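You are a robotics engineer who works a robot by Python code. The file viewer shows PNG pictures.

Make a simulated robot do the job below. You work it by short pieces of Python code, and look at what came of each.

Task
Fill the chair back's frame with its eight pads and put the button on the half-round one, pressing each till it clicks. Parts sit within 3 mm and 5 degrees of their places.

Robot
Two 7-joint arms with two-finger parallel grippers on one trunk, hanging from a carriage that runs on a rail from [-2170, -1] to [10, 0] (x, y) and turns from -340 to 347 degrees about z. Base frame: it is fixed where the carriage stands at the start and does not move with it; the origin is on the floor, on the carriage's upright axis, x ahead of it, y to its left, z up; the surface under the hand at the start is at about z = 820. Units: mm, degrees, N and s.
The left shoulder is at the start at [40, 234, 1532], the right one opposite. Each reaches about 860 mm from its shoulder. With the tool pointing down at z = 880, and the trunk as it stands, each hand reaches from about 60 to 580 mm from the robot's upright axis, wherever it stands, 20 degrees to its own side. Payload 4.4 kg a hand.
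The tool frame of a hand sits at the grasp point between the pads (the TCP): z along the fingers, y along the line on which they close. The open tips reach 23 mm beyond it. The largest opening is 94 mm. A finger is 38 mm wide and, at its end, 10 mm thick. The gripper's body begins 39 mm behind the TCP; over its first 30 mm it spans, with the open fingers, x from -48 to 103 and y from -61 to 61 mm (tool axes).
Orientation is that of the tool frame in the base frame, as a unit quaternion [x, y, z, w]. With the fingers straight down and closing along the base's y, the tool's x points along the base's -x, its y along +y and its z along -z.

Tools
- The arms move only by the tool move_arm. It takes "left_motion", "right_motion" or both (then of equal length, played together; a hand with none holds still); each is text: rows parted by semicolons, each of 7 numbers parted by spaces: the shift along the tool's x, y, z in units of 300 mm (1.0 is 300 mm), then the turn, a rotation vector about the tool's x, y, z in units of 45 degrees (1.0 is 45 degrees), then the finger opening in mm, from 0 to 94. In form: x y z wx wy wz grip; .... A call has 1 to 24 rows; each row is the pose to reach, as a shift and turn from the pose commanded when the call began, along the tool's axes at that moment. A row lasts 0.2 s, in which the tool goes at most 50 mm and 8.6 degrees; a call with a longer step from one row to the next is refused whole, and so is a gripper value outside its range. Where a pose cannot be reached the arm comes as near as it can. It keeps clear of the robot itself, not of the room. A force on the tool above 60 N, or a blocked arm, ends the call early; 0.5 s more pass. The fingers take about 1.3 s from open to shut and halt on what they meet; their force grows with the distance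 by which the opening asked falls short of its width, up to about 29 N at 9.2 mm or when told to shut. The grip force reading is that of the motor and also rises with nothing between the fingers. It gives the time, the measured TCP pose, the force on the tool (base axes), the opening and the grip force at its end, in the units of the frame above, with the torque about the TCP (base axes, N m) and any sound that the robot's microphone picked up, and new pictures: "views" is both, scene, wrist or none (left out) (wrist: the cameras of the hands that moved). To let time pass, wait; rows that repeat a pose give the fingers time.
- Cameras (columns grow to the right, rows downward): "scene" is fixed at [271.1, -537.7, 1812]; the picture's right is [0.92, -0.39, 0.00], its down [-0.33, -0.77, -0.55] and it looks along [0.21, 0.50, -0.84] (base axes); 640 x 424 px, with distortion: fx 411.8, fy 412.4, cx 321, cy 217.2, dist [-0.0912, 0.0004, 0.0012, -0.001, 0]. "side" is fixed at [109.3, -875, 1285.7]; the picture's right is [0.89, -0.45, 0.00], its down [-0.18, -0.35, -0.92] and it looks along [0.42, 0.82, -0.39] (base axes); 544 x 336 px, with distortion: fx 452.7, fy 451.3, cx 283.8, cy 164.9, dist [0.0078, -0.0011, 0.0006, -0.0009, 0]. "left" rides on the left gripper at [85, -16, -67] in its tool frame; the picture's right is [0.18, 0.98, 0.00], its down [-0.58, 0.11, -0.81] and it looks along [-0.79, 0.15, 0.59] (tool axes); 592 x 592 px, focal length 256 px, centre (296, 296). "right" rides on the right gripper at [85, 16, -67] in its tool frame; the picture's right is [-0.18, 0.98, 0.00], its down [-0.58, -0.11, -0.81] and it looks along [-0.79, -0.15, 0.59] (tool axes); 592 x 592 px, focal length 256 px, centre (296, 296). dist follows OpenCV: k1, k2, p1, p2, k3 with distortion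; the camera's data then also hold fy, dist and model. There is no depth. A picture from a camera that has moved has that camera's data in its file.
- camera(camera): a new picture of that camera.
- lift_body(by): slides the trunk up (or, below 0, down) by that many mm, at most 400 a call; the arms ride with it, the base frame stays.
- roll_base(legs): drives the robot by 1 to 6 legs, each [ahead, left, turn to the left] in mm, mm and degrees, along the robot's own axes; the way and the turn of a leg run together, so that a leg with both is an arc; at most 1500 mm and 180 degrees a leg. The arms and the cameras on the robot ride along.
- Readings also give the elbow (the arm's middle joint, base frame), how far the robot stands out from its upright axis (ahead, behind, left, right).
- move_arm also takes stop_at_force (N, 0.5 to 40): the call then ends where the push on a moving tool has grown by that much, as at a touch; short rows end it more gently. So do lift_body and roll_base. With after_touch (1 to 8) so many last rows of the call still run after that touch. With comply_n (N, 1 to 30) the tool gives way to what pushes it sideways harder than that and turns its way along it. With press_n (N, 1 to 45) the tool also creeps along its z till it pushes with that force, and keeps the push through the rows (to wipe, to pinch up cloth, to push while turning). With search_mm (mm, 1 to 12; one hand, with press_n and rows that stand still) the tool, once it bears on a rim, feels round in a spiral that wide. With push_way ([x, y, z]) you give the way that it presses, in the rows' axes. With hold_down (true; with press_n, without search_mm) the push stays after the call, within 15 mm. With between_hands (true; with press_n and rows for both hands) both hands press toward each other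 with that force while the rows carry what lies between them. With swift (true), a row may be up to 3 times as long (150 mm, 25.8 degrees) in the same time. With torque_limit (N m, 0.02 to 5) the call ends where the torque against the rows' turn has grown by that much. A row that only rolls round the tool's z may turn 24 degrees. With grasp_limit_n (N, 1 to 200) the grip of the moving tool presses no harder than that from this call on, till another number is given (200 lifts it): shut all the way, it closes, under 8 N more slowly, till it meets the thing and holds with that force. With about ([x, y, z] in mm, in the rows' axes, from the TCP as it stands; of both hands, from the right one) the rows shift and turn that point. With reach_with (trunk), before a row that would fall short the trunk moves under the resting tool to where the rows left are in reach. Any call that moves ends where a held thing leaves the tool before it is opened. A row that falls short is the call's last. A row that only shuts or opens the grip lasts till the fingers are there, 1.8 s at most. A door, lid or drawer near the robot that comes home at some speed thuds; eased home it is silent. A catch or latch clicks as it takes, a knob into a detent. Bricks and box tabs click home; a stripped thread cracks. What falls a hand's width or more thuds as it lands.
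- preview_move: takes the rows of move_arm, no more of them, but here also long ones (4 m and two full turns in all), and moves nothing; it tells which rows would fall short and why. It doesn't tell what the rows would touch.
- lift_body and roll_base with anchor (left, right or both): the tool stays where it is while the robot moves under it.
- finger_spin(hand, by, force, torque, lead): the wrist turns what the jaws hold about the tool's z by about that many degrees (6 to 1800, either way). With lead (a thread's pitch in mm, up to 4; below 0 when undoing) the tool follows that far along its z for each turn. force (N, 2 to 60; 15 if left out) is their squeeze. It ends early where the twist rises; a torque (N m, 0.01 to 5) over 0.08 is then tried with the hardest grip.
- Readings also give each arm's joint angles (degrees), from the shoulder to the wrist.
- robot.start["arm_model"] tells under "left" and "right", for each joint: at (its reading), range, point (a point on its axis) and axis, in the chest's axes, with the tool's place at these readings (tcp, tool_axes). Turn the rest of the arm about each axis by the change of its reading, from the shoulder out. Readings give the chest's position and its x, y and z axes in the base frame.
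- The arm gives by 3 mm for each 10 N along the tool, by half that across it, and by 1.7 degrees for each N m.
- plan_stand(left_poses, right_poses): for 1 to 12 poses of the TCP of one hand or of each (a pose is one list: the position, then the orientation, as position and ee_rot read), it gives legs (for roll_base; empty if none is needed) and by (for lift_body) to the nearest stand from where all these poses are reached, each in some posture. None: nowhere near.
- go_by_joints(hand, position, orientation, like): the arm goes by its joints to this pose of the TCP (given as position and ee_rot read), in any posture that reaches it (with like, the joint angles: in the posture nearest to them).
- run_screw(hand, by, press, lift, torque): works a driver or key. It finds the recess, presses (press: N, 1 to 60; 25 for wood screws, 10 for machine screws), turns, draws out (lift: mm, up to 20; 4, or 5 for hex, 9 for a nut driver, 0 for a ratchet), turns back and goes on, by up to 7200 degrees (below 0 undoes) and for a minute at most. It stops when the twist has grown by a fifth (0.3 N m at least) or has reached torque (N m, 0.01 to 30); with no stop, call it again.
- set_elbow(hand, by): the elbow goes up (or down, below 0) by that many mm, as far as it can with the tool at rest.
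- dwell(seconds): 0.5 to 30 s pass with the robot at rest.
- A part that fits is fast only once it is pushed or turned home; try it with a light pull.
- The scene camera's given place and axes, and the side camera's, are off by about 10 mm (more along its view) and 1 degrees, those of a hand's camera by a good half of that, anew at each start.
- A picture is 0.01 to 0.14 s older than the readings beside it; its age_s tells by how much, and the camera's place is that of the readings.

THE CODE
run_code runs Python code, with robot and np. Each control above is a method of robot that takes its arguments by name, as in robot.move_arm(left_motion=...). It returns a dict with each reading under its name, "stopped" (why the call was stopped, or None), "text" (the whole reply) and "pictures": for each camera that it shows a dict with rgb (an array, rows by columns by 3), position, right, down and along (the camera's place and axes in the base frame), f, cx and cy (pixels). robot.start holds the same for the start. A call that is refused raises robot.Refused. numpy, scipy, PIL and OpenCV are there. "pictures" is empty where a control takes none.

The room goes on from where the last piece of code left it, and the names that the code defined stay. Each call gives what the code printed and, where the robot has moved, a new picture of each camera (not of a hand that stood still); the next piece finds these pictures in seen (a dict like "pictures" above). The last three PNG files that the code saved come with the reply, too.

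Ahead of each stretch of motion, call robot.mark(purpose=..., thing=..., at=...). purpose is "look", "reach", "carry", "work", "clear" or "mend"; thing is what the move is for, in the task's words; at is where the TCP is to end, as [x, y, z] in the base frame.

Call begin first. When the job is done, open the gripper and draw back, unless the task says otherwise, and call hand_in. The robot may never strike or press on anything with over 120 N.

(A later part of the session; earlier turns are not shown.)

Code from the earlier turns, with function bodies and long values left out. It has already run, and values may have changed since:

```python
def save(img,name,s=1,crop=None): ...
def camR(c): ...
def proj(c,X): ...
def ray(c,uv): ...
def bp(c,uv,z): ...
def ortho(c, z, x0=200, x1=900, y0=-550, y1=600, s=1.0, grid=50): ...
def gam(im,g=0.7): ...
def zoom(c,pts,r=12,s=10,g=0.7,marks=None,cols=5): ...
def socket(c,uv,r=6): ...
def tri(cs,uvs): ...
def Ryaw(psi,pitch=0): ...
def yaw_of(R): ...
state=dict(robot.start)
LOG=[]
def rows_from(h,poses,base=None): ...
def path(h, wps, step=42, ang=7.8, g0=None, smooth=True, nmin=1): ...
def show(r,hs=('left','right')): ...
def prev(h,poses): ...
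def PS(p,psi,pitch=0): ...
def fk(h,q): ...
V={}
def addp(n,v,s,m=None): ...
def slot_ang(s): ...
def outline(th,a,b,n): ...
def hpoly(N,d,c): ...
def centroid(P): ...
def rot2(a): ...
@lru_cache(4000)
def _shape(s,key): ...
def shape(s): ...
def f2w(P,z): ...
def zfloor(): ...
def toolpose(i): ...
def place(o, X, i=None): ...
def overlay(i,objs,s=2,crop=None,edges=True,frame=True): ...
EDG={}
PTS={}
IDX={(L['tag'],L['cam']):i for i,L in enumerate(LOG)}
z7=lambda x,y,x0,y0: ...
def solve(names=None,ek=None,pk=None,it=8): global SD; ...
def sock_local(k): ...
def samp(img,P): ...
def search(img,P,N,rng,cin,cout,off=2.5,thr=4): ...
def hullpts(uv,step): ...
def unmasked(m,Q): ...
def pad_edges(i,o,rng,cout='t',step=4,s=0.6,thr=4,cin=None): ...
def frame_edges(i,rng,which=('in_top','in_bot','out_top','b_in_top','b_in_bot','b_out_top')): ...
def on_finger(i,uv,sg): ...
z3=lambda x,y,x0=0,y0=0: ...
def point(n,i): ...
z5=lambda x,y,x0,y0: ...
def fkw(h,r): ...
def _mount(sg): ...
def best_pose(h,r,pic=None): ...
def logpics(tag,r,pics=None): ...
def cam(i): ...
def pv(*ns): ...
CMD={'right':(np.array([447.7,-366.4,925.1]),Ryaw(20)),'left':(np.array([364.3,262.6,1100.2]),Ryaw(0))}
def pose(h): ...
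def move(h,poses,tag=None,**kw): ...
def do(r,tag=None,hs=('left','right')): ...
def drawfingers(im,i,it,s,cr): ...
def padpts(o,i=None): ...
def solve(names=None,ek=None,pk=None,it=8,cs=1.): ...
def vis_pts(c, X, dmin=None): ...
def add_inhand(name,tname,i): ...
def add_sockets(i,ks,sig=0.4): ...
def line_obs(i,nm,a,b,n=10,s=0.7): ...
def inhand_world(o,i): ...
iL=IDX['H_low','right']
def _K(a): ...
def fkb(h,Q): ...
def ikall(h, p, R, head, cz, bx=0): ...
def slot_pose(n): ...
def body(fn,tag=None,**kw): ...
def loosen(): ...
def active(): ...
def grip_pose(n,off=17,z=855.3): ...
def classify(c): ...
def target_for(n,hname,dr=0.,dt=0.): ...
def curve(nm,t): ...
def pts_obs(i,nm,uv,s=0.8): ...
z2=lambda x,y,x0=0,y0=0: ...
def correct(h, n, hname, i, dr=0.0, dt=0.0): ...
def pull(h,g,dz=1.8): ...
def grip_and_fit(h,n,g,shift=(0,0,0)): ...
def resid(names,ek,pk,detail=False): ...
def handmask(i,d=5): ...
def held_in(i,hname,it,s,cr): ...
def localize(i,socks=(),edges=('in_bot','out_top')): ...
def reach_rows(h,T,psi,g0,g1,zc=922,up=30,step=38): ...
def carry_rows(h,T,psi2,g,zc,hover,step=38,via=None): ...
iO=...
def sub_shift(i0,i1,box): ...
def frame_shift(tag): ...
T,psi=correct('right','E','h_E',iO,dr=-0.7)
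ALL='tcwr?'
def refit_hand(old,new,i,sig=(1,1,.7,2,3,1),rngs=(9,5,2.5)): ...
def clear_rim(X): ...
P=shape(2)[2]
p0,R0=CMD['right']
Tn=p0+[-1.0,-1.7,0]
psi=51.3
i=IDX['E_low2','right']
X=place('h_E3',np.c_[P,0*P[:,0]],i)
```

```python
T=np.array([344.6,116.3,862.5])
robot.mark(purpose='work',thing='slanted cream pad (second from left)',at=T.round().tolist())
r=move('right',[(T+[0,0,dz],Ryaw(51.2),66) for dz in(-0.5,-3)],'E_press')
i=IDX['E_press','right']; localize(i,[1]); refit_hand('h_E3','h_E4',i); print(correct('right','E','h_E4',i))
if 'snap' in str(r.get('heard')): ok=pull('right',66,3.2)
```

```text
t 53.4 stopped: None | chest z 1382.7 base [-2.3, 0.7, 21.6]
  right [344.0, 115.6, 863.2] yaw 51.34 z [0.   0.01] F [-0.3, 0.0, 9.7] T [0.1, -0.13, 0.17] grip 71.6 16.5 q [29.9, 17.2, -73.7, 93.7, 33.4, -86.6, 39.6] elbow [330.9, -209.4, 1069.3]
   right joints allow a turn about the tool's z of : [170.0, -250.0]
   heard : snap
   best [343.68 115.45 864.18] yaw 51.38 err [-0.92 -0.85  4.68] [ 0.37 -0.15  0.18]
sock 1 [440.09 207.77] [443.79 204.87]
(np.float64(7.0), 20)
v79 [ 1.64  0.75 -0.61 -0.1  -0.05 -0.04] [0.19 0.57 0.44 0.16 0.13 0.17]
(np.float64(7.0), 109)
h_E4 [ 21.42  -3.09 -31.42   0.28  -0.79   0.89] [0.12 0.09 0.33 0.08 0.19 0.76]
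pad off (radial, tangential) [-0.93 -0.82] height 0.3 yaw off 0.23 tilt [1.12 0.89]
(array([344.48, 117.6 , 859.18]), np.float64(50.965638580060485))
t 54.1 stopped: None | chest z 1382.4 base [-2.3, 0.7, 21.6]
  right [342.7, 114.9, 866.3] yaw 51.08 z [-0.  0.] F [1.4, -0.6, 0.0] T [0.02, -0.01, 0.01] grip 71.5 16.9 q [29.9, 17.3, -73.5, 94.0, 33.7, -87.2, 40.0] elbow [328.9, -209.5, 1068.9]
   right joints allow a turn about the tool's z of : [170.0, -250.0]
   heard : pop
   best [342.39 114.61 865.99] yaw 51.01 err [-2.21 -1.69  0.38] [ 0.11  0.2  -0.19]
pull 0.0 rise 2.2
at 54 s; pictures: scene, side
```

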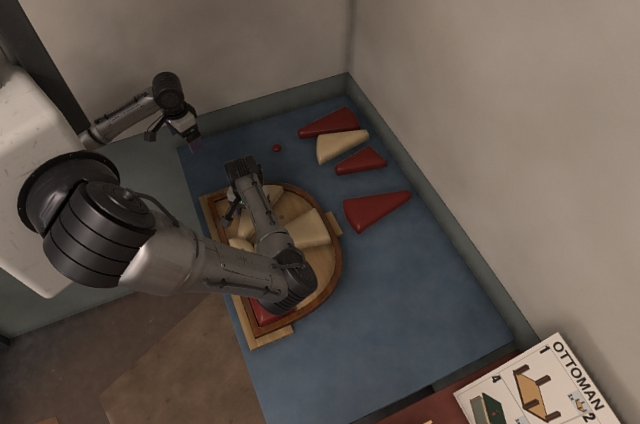

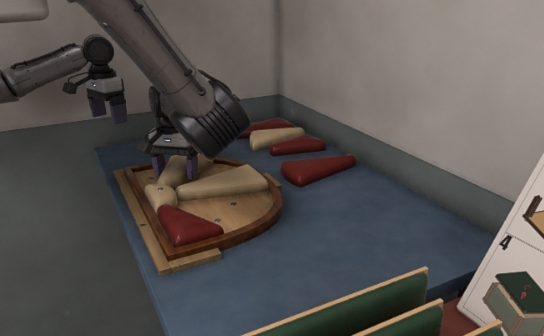

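```python
T=np.array([345.1,116.4,862.5]); psi=51.4
robot.mark(purpose='mend',thing='slanted cream pad (second from left)',at=T.round().tolist())
r=move('right',[(T+[0,0,dz],Ryaw(psi),66) for dz in(10,20,24)]+[(T+[-.3,-.5,dz],Ryaw(psi),66) for dz in(18,12,8,4)],'E_low3')
i=IDX['E_low3','right']; localize(i,[1]); refit_hand('h_E4','h_E5',i); print(correct('right','E','h_E5',i))
if r['right_wrist_force'][2]<2.5:
    robot.mark(purpose='work',thing='slanted cream pad (second from left)',at=T.round().tolist())
    r=move('right',[(T+[0,0,dz],Ryaw(psi),66) for dz in(1,-2,-4.5)],'E_press2')
    i=IDX['E_press2','right']; localize(i,[1]); refit_hand('h_E5','h_E6',i); print(correct('right','E','h_E6',i))
```

```text
t 55.9 stopped: None | chest z 1381.9 base [-2.3, 0.7, 21.6]
  right [344.6, 115.6, 865.9] yaw 51.44 z [-0.  0.] F [0.0, 0.0, -0.3] T [-0.03, -0.01, 0.02] grip 71.5 16.8 q [30.6, 17.4, -74.2, 94.0, 34.3, -86.9, 40.0] elbow [334.4, -208.4, 1070.2]
   right joints allow a turn about the tool's z of : [170.0, -250.0]
   best [344.1  115.55 866.24] yaw 51.45 err [-0.7  -0.35 -0.26] [0.12 0.15 0.05]
sock 1 [438.97 204.51] [440.98 201.84]
(np.float64(3.9), 19)
v82 [ 1.11  0.83 -0.26 -0.09 -0.06 -0.03] [0.19 0.54 0.43 0.15 0.14 0.17]
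(np.float64(6.3), 108)
h_E5 [ 21.49  -3.13 -31.69   0.3   -0.97   1.32] [0.13 0.09 0.33 0.08 0.21 0.79]
pad off (radial, tangential) [-0.98 -0.58] height 2.3 yaw off 0.33 tilt [0.94 1.42]
(array([344.88, 117.12, 864.18]), np.float64(51.07389428880569))
t 56.7 stopped: None | chest z 1382.3 base [-2.3, 0.7, 21.6]
  right [343.3, 115.3, 863.4] yaw 51.59 z [0. 0.] F [-1.6, -3.7, 13.4] T [0.04, -0.18, -0.04] grip 71.5 15.9 q [30.4, 17.3, -74.3, 93.6, 33.8, -86.3, 39.9] elbow [332.8, -207.6, 1068.2]
   right joints allow a turn about the tool's z of : [170.0, -250.0]
   heard : snap
   best [343.55 115.42 864.  ] yaw 51.47 err [-1.55 -0.98  6.  ] [ 0.31 -0.12  0.07]
sock 1 [439.93 208.54] [443.6  204.97]
(np.float64(8.0), 20)
v85 [ 1.77  0.94 -0.51 -0.1  -0.04 -0.06] [0.19 0.56 0.43 0.16 0.14 0.17]
(np.float64(5.0), 110)
h_E6 [ 21.51  -3.12 -31.79   0.28  -0.78   1.64] [0.13 0.09 0.32 0.08 0.2  0.72]
pad off (radial, tangential) [-0.75 -0.71] height -0.2 yaw off 0.31 tilt [1.05 1.65]
(array([344.93, 117.52, 858.15]), np.float64(51.08774261271864))
at 57 s; pictures: scene, side
```

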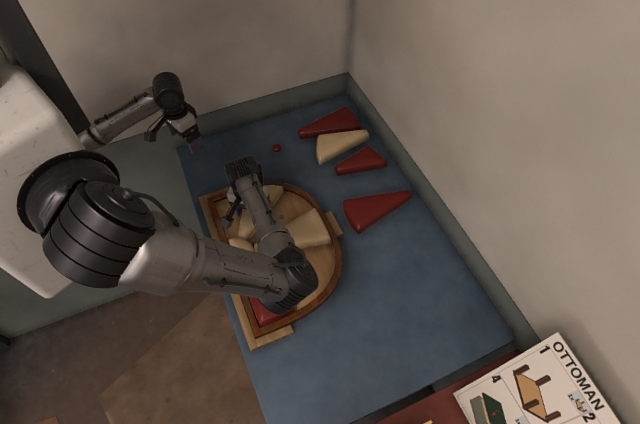

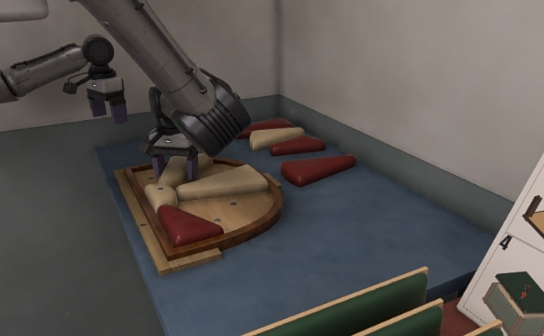

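```python
r=move('right',[(np.array([344.8,116.3,863.]),Ryaw(51.4),66),(np.array([344.8,116.3,865.7]),Ryaw(51.4),66)])
```

```text
t 57.3 stopped: None | chest z 1381.6 base [-2.2, 0.8, 21.6]
  right [343.4, 115.4, 863.5] yaw 51.44 z [-0.  0.] F [1.6, 1.8, -5.9] T [-0.04, -0.02, 0.0] grip 71.5 16.4 q [30.4, 17.3, -74.2, 93.6, 34.0, -86.7, 39.8] elbow [333.2, -205.7, 1071.6]
   right joints allow a turn about the tool's z of : [170.0, -250.0]
   best [343.07 115.73 863.4 ] yaw 51.46 err [-1.73 -0.57 -2.3 ] [0.04 0.13 0.06]
at 57 s; pictures: scene, side
```

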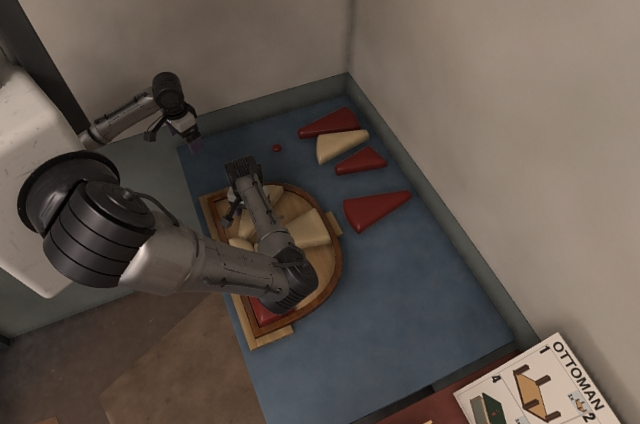

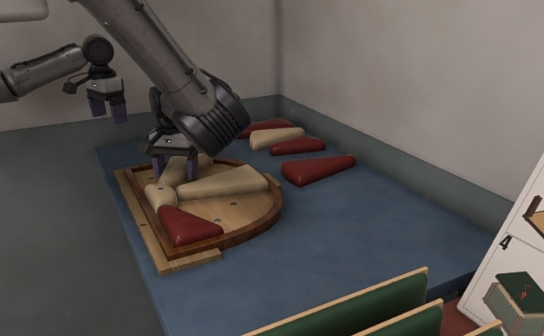

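```python
p0,R0=CMD['right']
robot.mark(purpose='clear',thing='slanted cream pad (second from left)',at=(p0+[0,0,35]).round().tolist())
move('right',[(p0+[0,0,-1.5],R0,66),(p0+[0,0,-1.5],R0,84)])
T=np.array([408.5,5.6,862.5]); psi=0.45; p0,R0=CMD['right']
robot.mark(purpose='reach',thing='long cream pad (centre)',at=T.round().tolist())
pp=path('right',[(p0+[0,0,30],51.4,86),(p0+[10,-18,46],46,92),(T+[-8,14,46],5,92),(T+[0,0,30],psi,92)],step=30,g0=84)+[(T+[0,0,dz],Ryaw(psi),92) for dz in(12,0)]+[(T,Ryaw(psi),70)]
r=move('right',pp)
```

```text
t 58.2 stopped: None | chest z 1382.0 base [-2.3, 0.7, 21.6]
  right [343.6, 116.3, 865.1] yaw 51.44 z [-0.  0.] F [-0.6, 0.3, 0.4] T [0.01, -0.01, -0.03] grip 84.4 0.1 q [30.5, 17.3, -74.1, 93.7, 34.1, -86.8, 39.8] elbow [333.7, -205.9, 1070.6]
   right joints allow a turn about the tool's z of : [170.0, -250.0]
   best [343.52 116.3  865.1 ] yaw 51.45 err [-1.28  0.    0.9 ] [0.07 0.13 0.05]
t 61.5 stopped: None | chest z 1381.8 base [-2.3, 0.7, 21.6]
  right [406.7, 4.2, 861.7] yaw 0.69 z [-0.    0.01] F [-0.4, -0.2, 0.5] T [-0.02, -0.01, -0.02] grip 76.0 16.9 q [19.4, 29.1, -55.7, 99.6, 32.5, -86.7, 73.7] elbow [301.8, -302.4, 1067.5]
   right joints allow a turn about the tool's z of : [140.0, -290.0]
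   best [406.25   4.73 861.84] yaw 0.62 err [-2.25 -0.87 -0.66] [0.37 0.13 0.17]
at 62 s; pictures: scene, right, side
```

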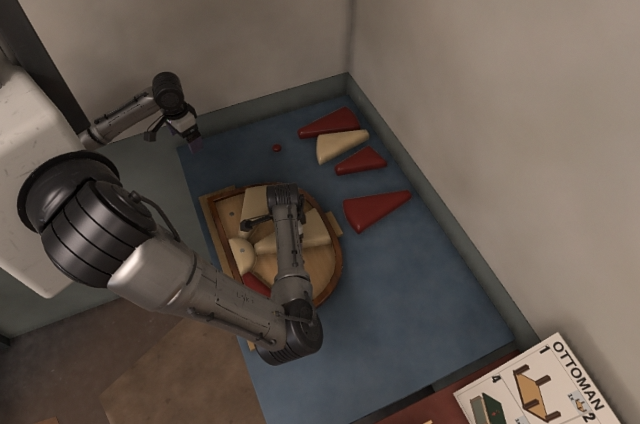

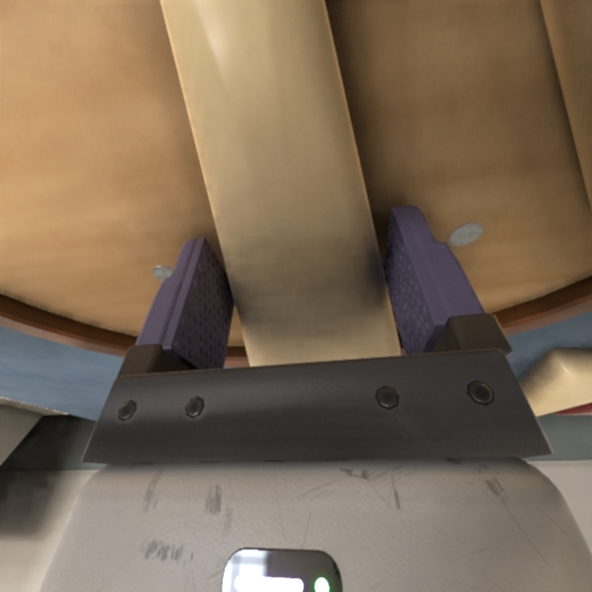

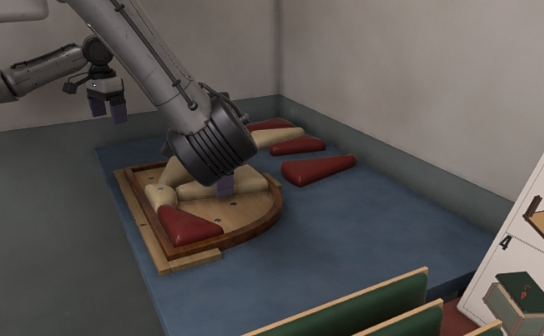

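```python
robot.mark(purpose='work',thing='long cream pad (centre)',at=T.round().tolist())
r=move('right',[(T+[0,0,1.2],Ryaw(psi),70),(T+[0,0,2.4],Ryaw(psi),70)])
```

```text
t 62.0 stopped: None | chest z 1381.7 base [-2.3, 0.7, 21.6]
  right [406.7, 4.2, 861.8] yaw 0.69 z [-0.    0.01] F [1.4, 0.5, -7.4] T [0.03, 0.04, -0.03] grip 76.0 17.3 q [19.4, 29.1, -55.7, 99.6, 32.6, -86.8, 73.7] elbow [302.5, -304.2, 1066.4]
   right joints allow a turn about the tool's z of : [140.0, -290.0]
   best [406.08   4.66 861.83] yaw 0.62 err [-2.42 -0.94 -3.07] [0.34 0.19 0.17]
at 62 s; pictures: scene, side
```

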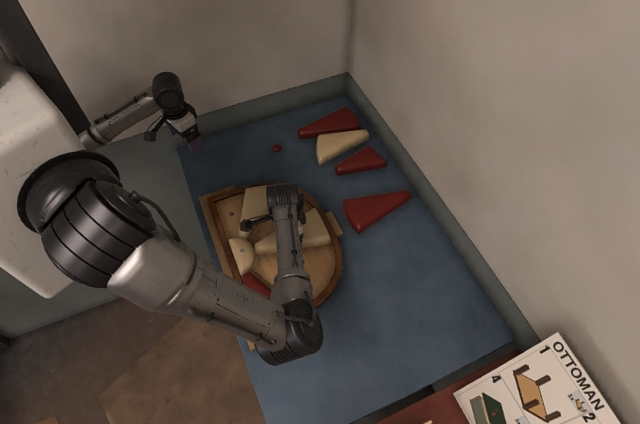

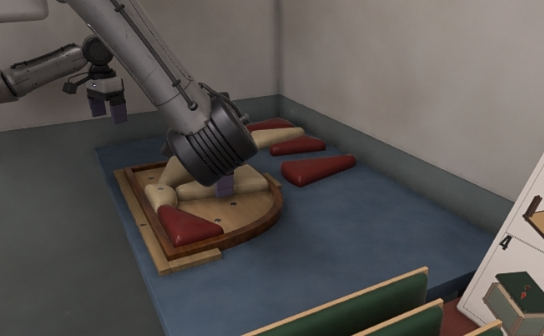

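```python
p0,R0=CMD['right']
robot.mark(purpose='clear',thing='long cream pad (centre)',at=(p0+[0,0,35]).round().tolist())
move('right',[(p0+[0,0,-2],R0,70),(p0+[0,0,-2],R0,88)])
T=np.array([287.3,-120.9,867.6]); psi=102.5; p0,R0=CMD['right']
robot.mark(purpose='reach',thing='short red pad (right end)',at=T.round().tolist())
pp=path('right',[(p0+[0,0,30],.5,88),(p0+[-10,-10,48],6,88),(T+[8,8,44],97,84),(T+[0,0,26],psi,84)],step=30,g0=88)+[(T+[0,0,dz],Ryaw(psi),84) for dz in(10,2,0)]+[(T,Ryaw(psi),60)]
r=move('right',pp)
if np.linalg.norm(r['right_wrist_force'])<3.5:
    robot.mark(purpose='work',thing='short red pad (right end)',at=T.round().tolist())
    r=move('right',[(T+[0,0,1.1],Ryaw(psi),60),(T+[0,0,2.2],Ryaw(psi),60)])
```

```text
t 63.0 stopped: None | chest z 1381.8 base [-2.3, 0.7, 21.6]
  right [407.0, 4.7, 862.0] yaw 0.69 z [-0.    0.01] F [0.1, 0.2, 0.2] T [0.0, -0.02, 0.01] grip 87.9 0.0 q [19.4, 29.0, -55.6, 99.5, 32.6, -86.8, 73.6] elbow [302.0, -300.5, 1067.3]
   right joints allow a turn about the tool's z of : [140.0, -290.0]
   best [406.42   5.04 861.98] yaw 0.62 err [-2.08 -0.56 -0.92] [0.35 0.2  0.17]
t 67.7 stopped: None | chest z 1382.1 base [-2.3, 0.7, 21.6]
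  right [285.3, -122.6, 867.2] yaw 102.50 z [-0. -0.] F [-0.5, -0.5, -0.1] T [-0.05, 0.0, -0.05] grip 66.4 19.1 q [23.1, 52.4, -85.1, 122.0, 28.4, -73.2, -3.0] elbow [319.9, -421.9, 1148.7]
   right joints allow a turn about the tool's z of : [260.0, -210.0]
   best [ 284.91 -122.01  867.38] yaw 102.49 err [-2.39 -1.11 -0.22] [-0.13  0.13 -0.01]
t 68.4 stopped: None | chest z 1382.0 base [-2.3, 0.8, 21.6]
  right [285.3, -122.6, 867.3] yaw 102.43 z [-0. -0.] F [0.4, -0.9, -6.2] T [0.04, 0.03, -0.03] grip 66.4 18.5 q [23.1, 52.5, -85.1, 122.0, 28.5, -73.0, -3.0] elbow [319.7, -422.4, 1151.4]
   right joints allow a turn about the tool's z of : [260.0, -210.0]
   best [ 284.88 -122.08  867.35] yaw 102.42 err [-2.42 -1.18 -2.45] [ 0.    0.19 -0.08]
at 68 s; pictures: scene, right, side
```

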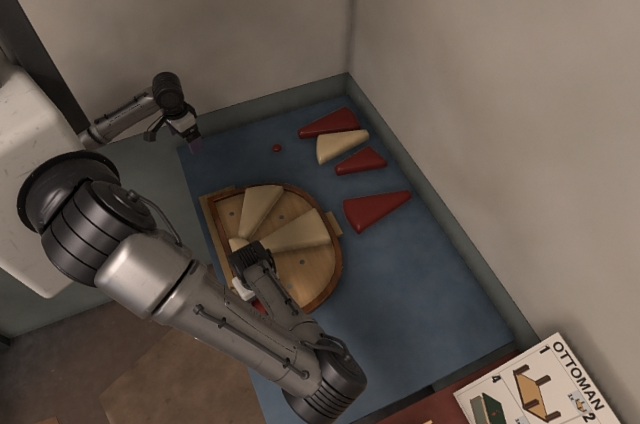

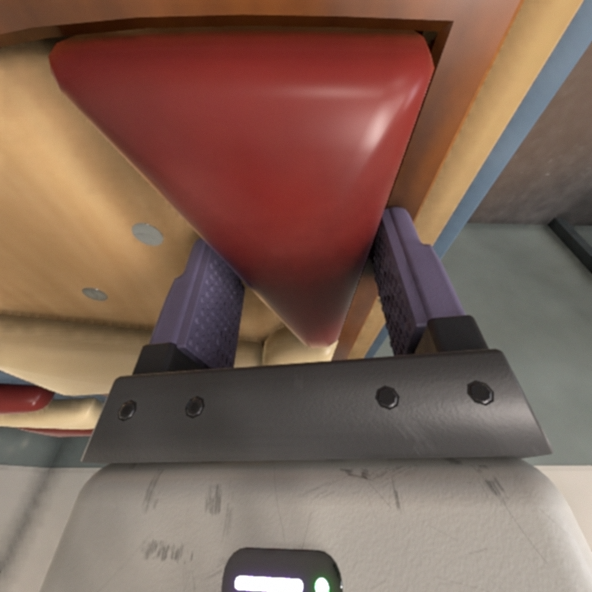

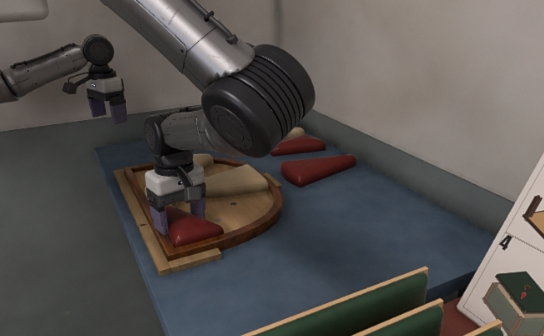

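```python
p0,R0=CMD['right']; Tp=np.array([320,-150,945.])
robot.mark(purpose='clear',thing='short red pad (right end)',at=Tp.tolist())
pp=[(p0+[0,0,-1.8],R0,60),(p0+[0,0,-1.8],R0,80)]+path('right',[(p0+[0,0,35],102.5,80),(Tp,85,80)],g0=80,step=32)
r=move('right',pp)
Q,mg,E=ikall('right',Tp,Ryaw(85),21.6,1382)
for a in zip(Q,mg,E): print(*a,round(np.hypot(*a[2][:2])))
for head in(-30,-36):
  for n in 'CADB':
    v=V['t_'+n]; w=slot_pose(n); psi=(v[2]+90)%180-90; dps=(w[2]-v[2]+180)%360-180
    for p,ps in((np.r_[v[:2]+rot2(v[2])@[-19,0],852],psi),(np.r_[w[:2]+rot2(w[2])@[-19,0],915],psi+dps)):
        Q,mg,E=ikall('left',p,Ryaw(ps),head,1382); j=mg.argmax(); print(head,n,p,round(ps),Q[j].round(),round(mg[j]),E[j].round(),'max y',E[:,1].max().round())
```

```text
t 70.5 stopped: None | chest z 1382.1 base [-2.3, 0.7, 21.6]
  right [317.8, -151.2, 945.2] yaw 85.06 z [-0.  0.] F [0.5, -0.2, 0.3] T [-0.04, 0.0, -0.04] grip 80.1 0.1 q [24.7, 62.3, -76.9, 132.8, 37.4, -77.1, 9.7] elbow [325.1, -466.5, 1202.3]
   right joints allow a turn about the tool's z of : [250.0, -210.0]
   best [ 317.07 -150.77  945.09] yaw 85.07 err [-2.93 -0.77  0.09] [0.22 0.21 0.07]
[ -18.34  -20.     17.73  132.51  -12.97 -107.99  -91.1 ] 3.0 [   2.02 -123.14 1035.44] 123
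[ -20.09  -14.     13.43  132.51   -8.6  -109.3   -83.84] 5.7025176391295105 [   2.69 -161.14 1028.58] 161
[ -21.33   -8.      9.47  132.5    -4.15 -110.06  -76.58] 4.939351907827586 [   7.26 -198.62 1024.61] 199
[ -22.13   -2.      5.72  132.5     0.33 -110.29  -69.34] 4.714152986398872 [  15.51 -235.22 1023.44] 236
[ -22.54    4.      2.07  132.5     4.77 -109.98  -62.15] 5.017439251642585 [  27.26 -270.58 1025.01] 272
[ -22.57   10.     -1.58  132.5     9.12 -109.16  -55.04] 5.836051609091953 [  42.33 -304.33 1029.26] 307
[ -22.2    16.     -5.32  132.5    13.31 -107.85  -48.06] 7.153220584876763 [  60.56 -336.1  1036.16] 342
[ -21.38   22.     -9.26  132.5    17.29 -106.05  -41.2 ] 8.950542733587952 [  81.8  -365.53 1045.65] 375
[ -20.05   28.    -13.55  132.49   21.02 -103.79  -34.48] 11.211769882406585 [ 105.9  -392.26 1057.71] 406
[ -18.05   34.    -18.38  132.49   24.49 -101.07  -27.86] 11.50699983385175 [ 132.79 -415.91 1072.36] 437
[-15.13  40.   -24.05 132.49  27.69 -97.89 -21.28] 11.508666200435187 [ 162.52 -436.1  1089.7 ] 465
[-10.85  46.   -31.09 132.49  30.6  -94.18 -14.61] 11.510467708553051 [ 195.39 -452.35 1110.06] 493
[ -4.26  52.   -40.57 132.49  33.27 -89.78  -7.56] 11.512491125676434 [ 232.49 -463.91 1134.33] 519
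[  7.34  58.   -55.54 132.49  35.76 -84.08   0.72] 11.514826558702111 [ 277.81 -468.92 1165.75] 545
-30 C [690.02 170.92 852.  ] 2 [ 39.  46. -60.  54.  68. -63.  36.] 52 [ 439.  307. 1173.] max y 307.0
-30 C [285.18 128.14 915.  ] 77 [-31.  28. -14. 133.  15. -95. 136.] 11 [ 108.  403. 1081.] max y 448.0
-30 A [677.46 351.82 852.  ] -2 [ 20.  52. -28.  49.  64. -65.   9.] 47 [ 387.  377. 1163.] max y 386.0
-30 A [401.33  74.62 915.  ] 26 [  2.  46. -39. 120.  36. -89. 103.] 24 [ 310.  387. 1109.] max y 391.0
-30 D [682.27   4.64 852.  ] 0 [ 45.  28. -59.  46.  57. -68.  43.] 44 [ 449.  188. 1151.] max y 188.0
-30 D [401.22 -65.13 915.  ] 154 [  28.   34.  -64.  108.   40.  -90. -114.] 25 [ 389.  261. 1102.] max y 261.0
-30 B [693.77 266.38 852.  ] -2 [ 34.  52. -56.  50.  74. -60.  21.] 48 [ 427.  347. 1185.] max y 347.0
-30 B [ 349.14 -107.96  915.  ] 129 [  33.   28.  -73.  108.   39.  -91. -130.] 24 [ 395.  215. 1097.] max y 217.0
-36 C [690.02 170.92 852.  ] 2 [ 27.  52. -47.  60.  65. -64.  38.] 51 [ 442.  316. 1170.] max y 316.0
-36 C [285.18 128.14 915.  ] 77 [-39.  22.  -6. 135.  13. -93. 132.] 9 [  93.  392. 1092.] max y 446.0
-36 A [677.46 351.82 852.  ] -2 [  7.  58. -22.  53.  70. -62.  11.] 51 [ 397.  386. 1179.] max y 390.0
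-36 A [401.33  74.62 915.  ] 26 [-13.  40. -20. 123.  31. -93.  96.] 21 [ 276.  377. 1089.] max y 391.0
-36 D [682.27   4.64 852.  ] 0 [ 48.  40. -77.  55.  72. -60.  51.] 53 [ 487.  205. 1184.] max y 205.0
-36 D [401.22 -65.13 915.  ] 154 [  25.   40.  -62.  112.   41.  -88. -110.] 27 [ 415.  260. 1113.] max y 260.0
-36 B [693.77 266.38 852.  ] -2 [ 22.  58. -44.  56.  73. -59.  23.] 54 [ 432.  354. 1189.] max y 354.0
-36 B [ 349.14 -107.96  915.  ] 129 [  32.   34.  -74.  112.   40.  -88. -124.] 27 [ 426.  208. 1110.] max y 219.0
at 70 s; pictures: scene, right, side
```

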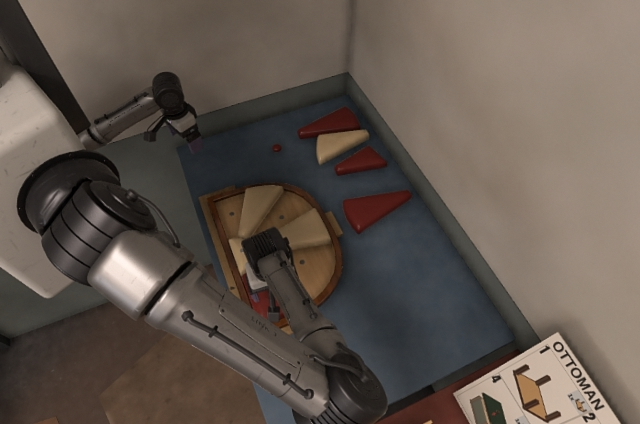

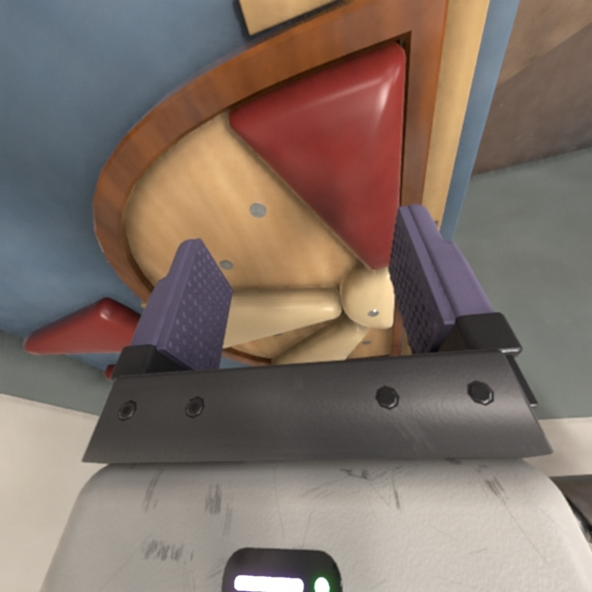

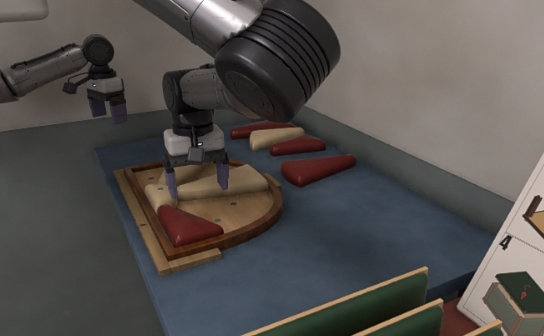

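```python
logpics('park1',state,seen)
Kp=tri([cam(4),cam(2),cam(3)],[(276.3,147.7),(331.8,203.8),(206.3,143.2)]); print('button',Kp)
for head,cz in((21.6,1382),(35,1382),(50,1382),(62,1382),(70,1382),(76,1382),(62,1350),(68,1350)):
  out=[]
  for n in 'CADB':
    v=V['t_'+n]; w=slot_pose(n); psi=(v[2]+90)%180-90; dps=(w[2]-v[2]+180)%360-180; o=n+':'
    for p,ps in((np.r_[v[:2]+rot2(v[2])@[-21,0],852],psi),(np.r_[w[:2]+rot2(w[2])@[-21,0],915],psi+dps)):
        Q,mg,E=ikall('right',p,Ryaw(ps),head,cz); o+=' --' if not len(mg) else ' %d(q6 %d,q7 %d)'%(mg.max(),Q[mg.argmax(),5],Q[mg.argmax(),6])
    out.append(o)
  Q,mg,E=ikall('right',np.r_[Kp[:2],846],Ryaw(40),head,cz); Q2,mg2,E=ikall('right',[281,5,905],Ryaw(40),head,cz)
  print(head,cz,' | '.join(out),'K',mg.max().round() if len(mg) else None,mg2.max().round() if len(mg2) else None)
for head in(10,15,21.6):
    for p in(np.r_[Kp[:2],846],[400,200,930],[281,5,895]):
        Q,mg,E=ikall('left',p,Ryaw(-10),head,1382); print('left',head,p,mg.max().round() if len(mg) else None,E[:,1].max().round() if len(mg) else None)
```

```text
button [493.21 335.28 825.14]
21.6 1382 C: -- 20(q6 -94,q7 26) | A: -- 19(q6 -95,q7 55) | D: 13(q6 -65,q7 16) 29(q6 -82,q7 -69) | B: -- 20(q6 -81,q7 -40) K None 25.0
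35 1382 C: -- 28(q6 -86,q7 44) | A: -- 30(q6 -84,q7 74) | D: 46(q6 -68,q7 46) 22(q6 -77,q7 -60) | B: -- 14(q6 -72,q7 -26) K None 18.0
50 1382 C: 41(q6 -73,q7 48) 22(q6 -86,q7 52) | A: -- 24(q6 -82,q7 80) | D: 60(q6 -54,q7 60) 16(q6 -66,q7 -47) | B: -- 10(q6 -60,q7 -4) K 39.0 12.0
62 1382 C: 54(q6 -60,q7 63) 16(q6 -89,q7 51) | A: -- 19(q6 -72,q7 92) | D: 67(q6 -47,q7 63) 13(q6 -51,q7 -22) | B: 32(q6 -73,q7 28) 9(q6 -55,q7 5) K 47.0 9.0
70 1382 C: 63(q6 -50,q7 68) 13(q6 -85,q7 59) | A: 22(q6 -70,q7 37) 16(q6 -66,q7 100) | D: 53(q6 -38,q7 65) 12(q6 -84,q7 -96) | B: 45(q6 -65,q7 62) 9(q6 -52,q7 31) K 56.0 8.0
76 1382 C: 67(q6 -46,q7 69) 11(q6 -79,q7 68) | A: 36(q6 -76,q7 32) 14(q6 -58,q7 111) | D: 44(q6 -25,q7 64) 12(q6 -84,q7 -106) | B: 51(q6 -55,q7 68) 7(q6 -78,q7 -89) K 53.0 7.0
62 1350 C: 57(q6 -57,q7 68) 11(q6 -94,q7 51) | A: -- 14(q6 -70,q7 99) | D: 63(q6 -45,q7 67) 8(q6 -54,q7 -27) | B: 42(q6 -68,q7 62) 3(q6 -56,q7 10) K 38.0 4.0
68 1350 C: 56(q6 -58,q7 69) 9(q6 -90,q7 59) | A: 33(q6 -76,q7 33) 11(q6 -64,q7 106) | D: 60(q6 -37,q7 68) 7(q6 -83,q7 -84) | B: 51(q6 -60,q7 69) 3(q6 -82,q7 -74) K 50.0 2.0
left 10 [493.21 335.28 846.  ] 44.0 427.0
left 10 [400, 200, 930] 21.0 421.0
left 10 [281, 5, 895] 17.0 298.0
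left 15 [493.21 335.28 846.  ] 45.0 414.0
left 15 [400, 200, 930] 37.0 452.0
left 15 [281, 5, 895] 14.0 262.0
left 21.6 [493.21 335.28 846.  ] 33.0 369.0
left 21.6 [400, 200, 930] 20.0 386.0
left 21.6 [281, 5, 895] 13.0 225.0
at 70 s; pictures: none, as the robot has not moved
```

```python
for pc,z in(((300,215),900),((340,160),930),((360,110),950),((370,80),950)):
    p=np.r_[rot2(21.6)@pc,z]; Q,mg,E=ikall('left',p,Ryaw(21.6),21.6,1382)
    print(pc,p.round(),[(int(q[1]),int(q[5]),int(e[1]),int(np.hypot(*e[:2]))) for q,e in zip(Q,E) if q[1]>=16])
```

```text
(300, 215) [200. 310. 900.] [(16, -102, 304, 329), (22, -100, 342, 364), (28, -98, 380, 398), (34, -95, 418, 432), (40, -90, 456, 465), (46, -85, 496, 500)]
(340, 160) [257. 274. 930.] [(16, -108, 326, 330), (22, -105, 365, 369), (28, -102, 406, 408), (34, -97, 447, 448), (40, -89, 493, 493)]
(360, 110) [294. 235. 950.] [(16, -110, 342, 342), (22, -106, 385, 385), (28, -101, 430, 431), (34, -89, 482, 489)]
(370, 80) [315. 211. 950.] [(16, -108, 352, 353), (22, -103, 397, 401), (28, -94, 448, 458)]
at 70 s; pictures: none, as the robot has not moved
```

```python
Tl=np.array([200,310,905.]); p0,R0=CMD['left']
robot.mark(purpose='clear',thing='left hand away from the wall',at=Tl.tolist())
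r=move('left',[(p0+(Tl-p0)*0.48,R0,94)]); print(r['stands out'])
if r['left_elbow'][1]<398:
    r=move('left',[(p0+(Tl-p0)*0.98,R0,94)]); print(r['stands out'])
```

```text
t 71.1 stopped: None | chest z 1382.2 base [-2.3, 0.8, 21.6]
  left [221.7, 347.0, 928.2] yaw 21.90 z [0. 0.] F [-0.1, -0.4, 0.0] T [-0.03, -0.06, -0.02] grip 93.9 0.0 q [-4.7, 23.5, -17.9, 118.4, 21.3, -105.0, 27.0] elbow [-101.9, 363.5, 1035.7]
   left joints allow a turn about the tool's z of : [240.0, -110.0]
   best [221.15 346.83 928.06] yaw 21.86 err [-0.25  1.02 -0.81] [ 0.12 -0.05  0.13]
[385.0, 94.0, 449.0, 621.0]
t 71.7 stopped: None | chest z 1382.1 base [-2.3, 0.8, 21.6]
  left [201.2, 310.4, 906.1] yaw 21.90 z [-0.  0.] F [0.7, -0.3, -0.3] T [-0.03, 0.0, 0.03] grip 93.9 0.1 q [-9.1, 21.9, -21.2, 119.3, 17.0, -101.7, 29.1] elbow [-121.8, 345.2, 1031.2]
   left joints allow a turn about the tool's z of : [280.0, -100.0]
   best [200.76 310.7  905.71] yaw 21.84 err [-0.06 -0.68 -0.21] [ 0.04 -0.02  0.12]
[354.0, 94.0, 438.0, 621.0]
at 72 s; pictures: scene, left, side
```

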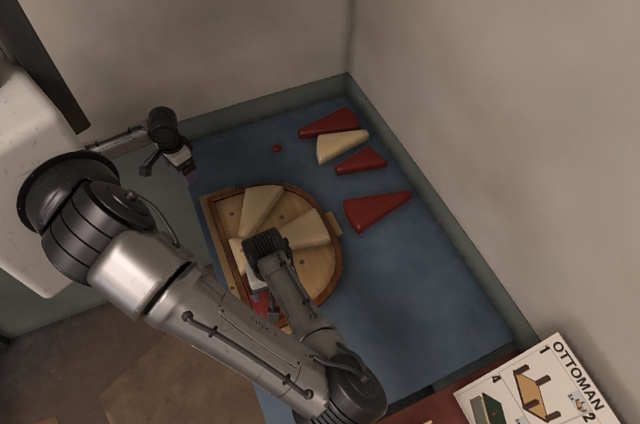

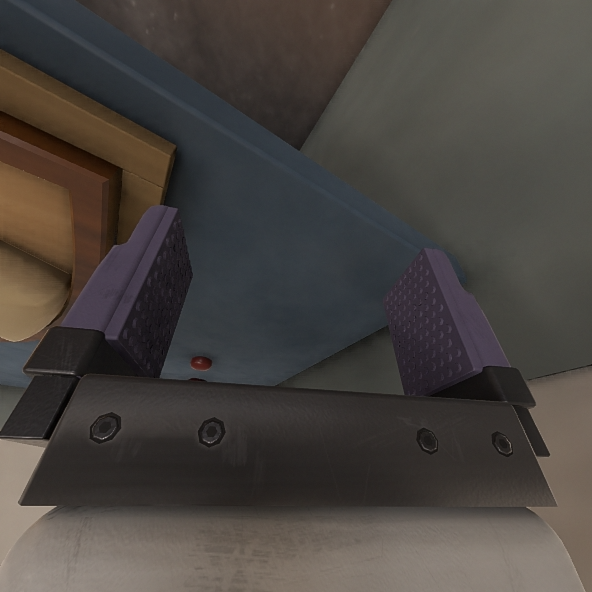

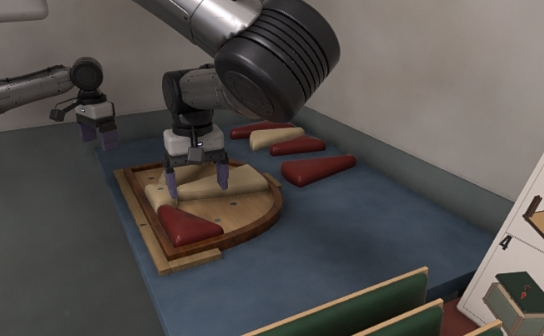

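```python
logpics('lpark',state,seen)
robot.mark(purpose='reach',thing='short red pad (left end)',at=[690,172,855])
r=body(robot.roll_base,'turn2',legs=[[0,0,52]])
```

```text
t 74.3 stopped: None | chest z 1382.1 base [-0.0, -0.9, 73.4]
  left [-118.5, 350.4, 905.6] yaw 73.42 z [0. 0.] F [-0.8, 0.1, -0.5] T [0.0, -0.04, 0.0] grip 93.9 0.1 q [-9.0, 22.0, -21.1, 119.3, 17.2, -101.7, 29.0] elbow [-345.8, 117.3, 1031.7]
  right [314.6, 154.3, 945.0] yaw 136.82 z [-0.  0.] F [0.3, -0.8, -0.2] T [0.04, 0.02, -0.01] grip 80.1 0.1 q [24.8, 62.3, -76.9, 132.7, 37.3, -77.2, 9.6] elbow [567.2, -33.1, 1205.7]
right cmd [316.44 158.1  945.01] 136.61 best [315.11 155.39 945.42] 136.81
left cmd [-119.19  351.22  905.85] 73.33 best [-119.29  351.04  905.84] 73.36
stands out [355.0, 94.0, 438.0, 621.0] [[0.2868, 0.958, 0.0], [-0.958, 0.2868, 0.0001], [0.0001, 0.0, 1.0]]
at 74 s; pictures: scene, right, left, side
```

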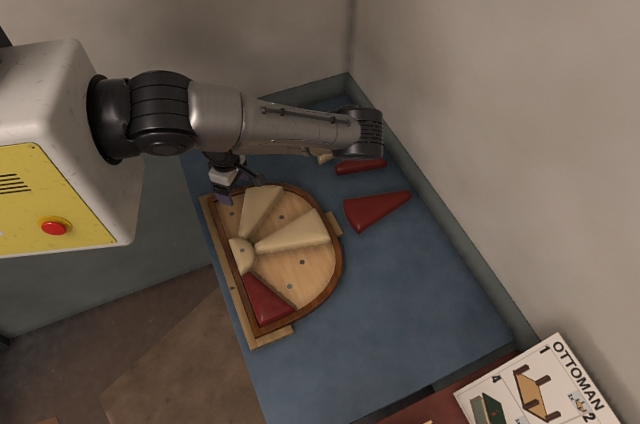

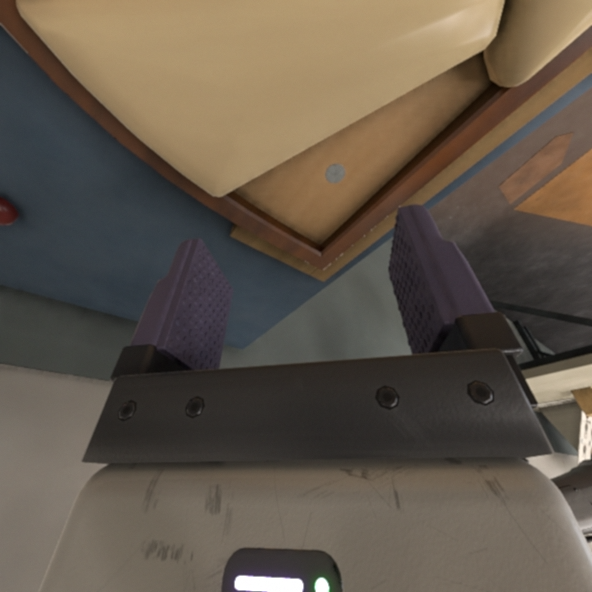

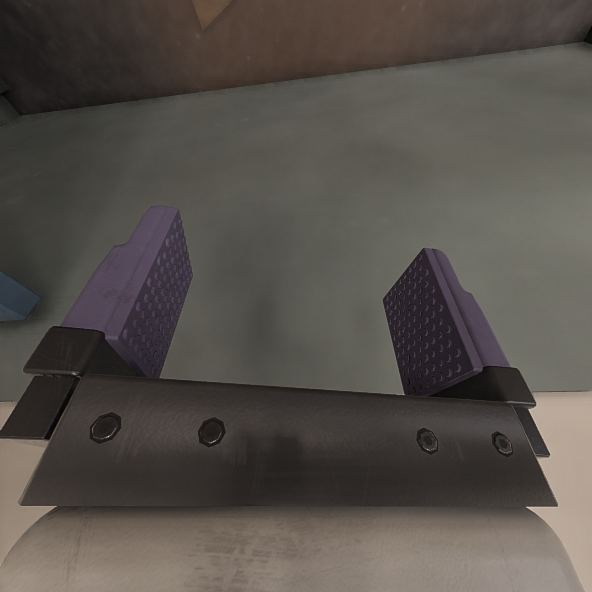

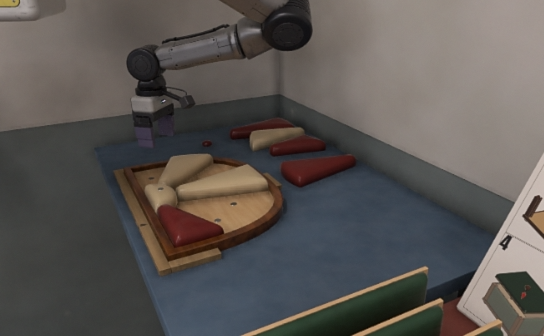

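```python
loosen()
for n in 'FGE': w=slot_pose(n); addp('f_'+n,np.r_[w[:2]+rot2(w[2])@[-1,0],w[2]],[2,2,1])
addp('f_H',slot_pose('H')+[.5,0,0],[2,2,1]); PTS.pop((IDX['F_over','right'],'sH:f_H'))
iP=IDX['park1','right']; iT=IDX['turn2','right']; iTs=IDX['turn2','scene']; iTd=IDX['turn2','side']
localize(iP,[6],('in_bot','out_top','b_out_top')); localize(iT,[1],('in_bot','out_top','b_in_bot'))
PTS[(iP,'sH:f_H')]=(socket(LOG[iP]['pic'],(374,313),8),.6)
for i in(iTs,iTd): PTS[(i,'sH:f_H')]=(socket(LOG[i]['pic'],proj(cam(i),point('sH:f_H',i)),4),.3)
for rng in(4,2):
    for i,s in((iP,'FH'),(iT,'EH'),(iTs,'FGE'),(iTd,'FGE'),(IDX['E_over','right'],'G'),(IDX['E_low2','right'],'G')):
        for n in s: pad_edges(i,'f_'+n,rng if 'p' in LOG[i] else 1.5,cout=ALL if 'p' in LOG[i] else ('c' if n=='F' else 'wt'),thr=3)
    print(solve(active()))
pv('cam_right','frame','zt','hf','hr','bo','rc','out','gap','rh','sock','H','prof',f'v{iP}',f'v{iT}')
def off(n,v=None):
    w=slot_pose(n); v=V['f_'+n] if v is None else v; return np.r_[(v[:2]-w[:2])@rot2(w[2]),v[2]-w[2]]
for n in 'HFGE': print(n,off(n),SD['f_'+n])
correct('right','F','h_F',IDX['F_press','right']);correct('right','G','h_G',IDX['G_press','right']);correct('right','E','h_E6',IDX['E_press2','right']);correct('right','H','h_H',iL)
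FF=['f_'+n for n in 'HFGE']
save(overlay(iP,FF,3,(80,0,480,380)),'a.png'); save(overlay(iT,FF,2,(0,0,592,330)),'b.png'); save(overlay(iTs,FF,7,(195,170,355,350)),'c.png')
```

```text
sock 6 [256.35 211.03] [257.58 209.72]
(np.float64(18.9), 74)
v88 [ 0.32  0.11  1.45 -0.04 -0.07  0.16] [0.39 0.33 0.33 0.11 0.13 0.12]
sock 1 [332.98 172.65] [334.8  172.98]
(np.float64(8.5), 64)
v98 [ 0.76  0.54 -0.36 -0.   -0.01 -0.06] [0.5  0.46 0.47 0.15 0.14 0.14]
(np.float64(818.1), 5940)
(np.float64(770.9), 5947)
cam_right [-2.58 -2.19  3.41 -0.02 -0.11 -0.1 ] [0.15 0.25 0.28 0.06 0.07 0.05]
frame [255.46   4.54   0.01] [0.49 0.3  0.06]
zt [820.45] [0.37]
hf [12.06] [0.3]
hr [10.15] [0.27]
bo [0.61] [0.43]
rc [2.45] [0.15]
out [200.71 255.9    2.89] [0.27 0.45 0.01]
gap [ 0.67 -0.03  1.48  1.37] [0.09 0.15 0.73 0.73]
rh [57.22] [0.72]
sock [ 1.66 -0.47  0.98  0.08 -1.82  0.27 -4.34 -0.13] [0.53 0.28 0.25 0.42 0.26 0.34 0.25 0.22]
H [34.08] [0.22]
prof [ 2.12 -0.23  0.5  -0.    0.64  2.46  4.96 10.47 19.3 ] [0.18 0.06 2.   0.01 0.06 0.07 0.11 0.34 0.9 ]
v88 [ 0.61  0.22  1.36 -0.    0.07 -0.07] [0.38 0.42 0.31 0.1  0.1  0.11]
v98 [-0.54  0.36 -0.94  0.07 -0.13 -0.07] [0.53 0.46 0.33 0.14 0.14 0.12]
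H [ 0.29  0.91 -0.17] [0.39 0.41 0.41]
F [-1.88 -0.94  0.46] [0.33 0.38 0.16]
G [-1.69  0.37 -0.19] [0.6  0.47 0.14]
E [-1.18  0.81  0.25] [0.35 0.4  0.14]
pad off (radial, tangential) [-1.4   0.49] height 0.4 yaw off 0.19 tilt [-0.31 -0.14]
pad off (radial, tangential) [-2.    0.24] height 0.7 yaw off -0.10 tilt [ 0.3  -0.12]
pad off (radial, tangential) [-1.14 -0.28] height 0.1 yaw off 0.23 tilt [0.42 0.99]
pad off (radial, tangential) [0.7  0.25] height 0.9 yaw off -0.19 tilt [-0.33 -0.14]
at 74 s; pictures: a.png, b.png, c.png
```

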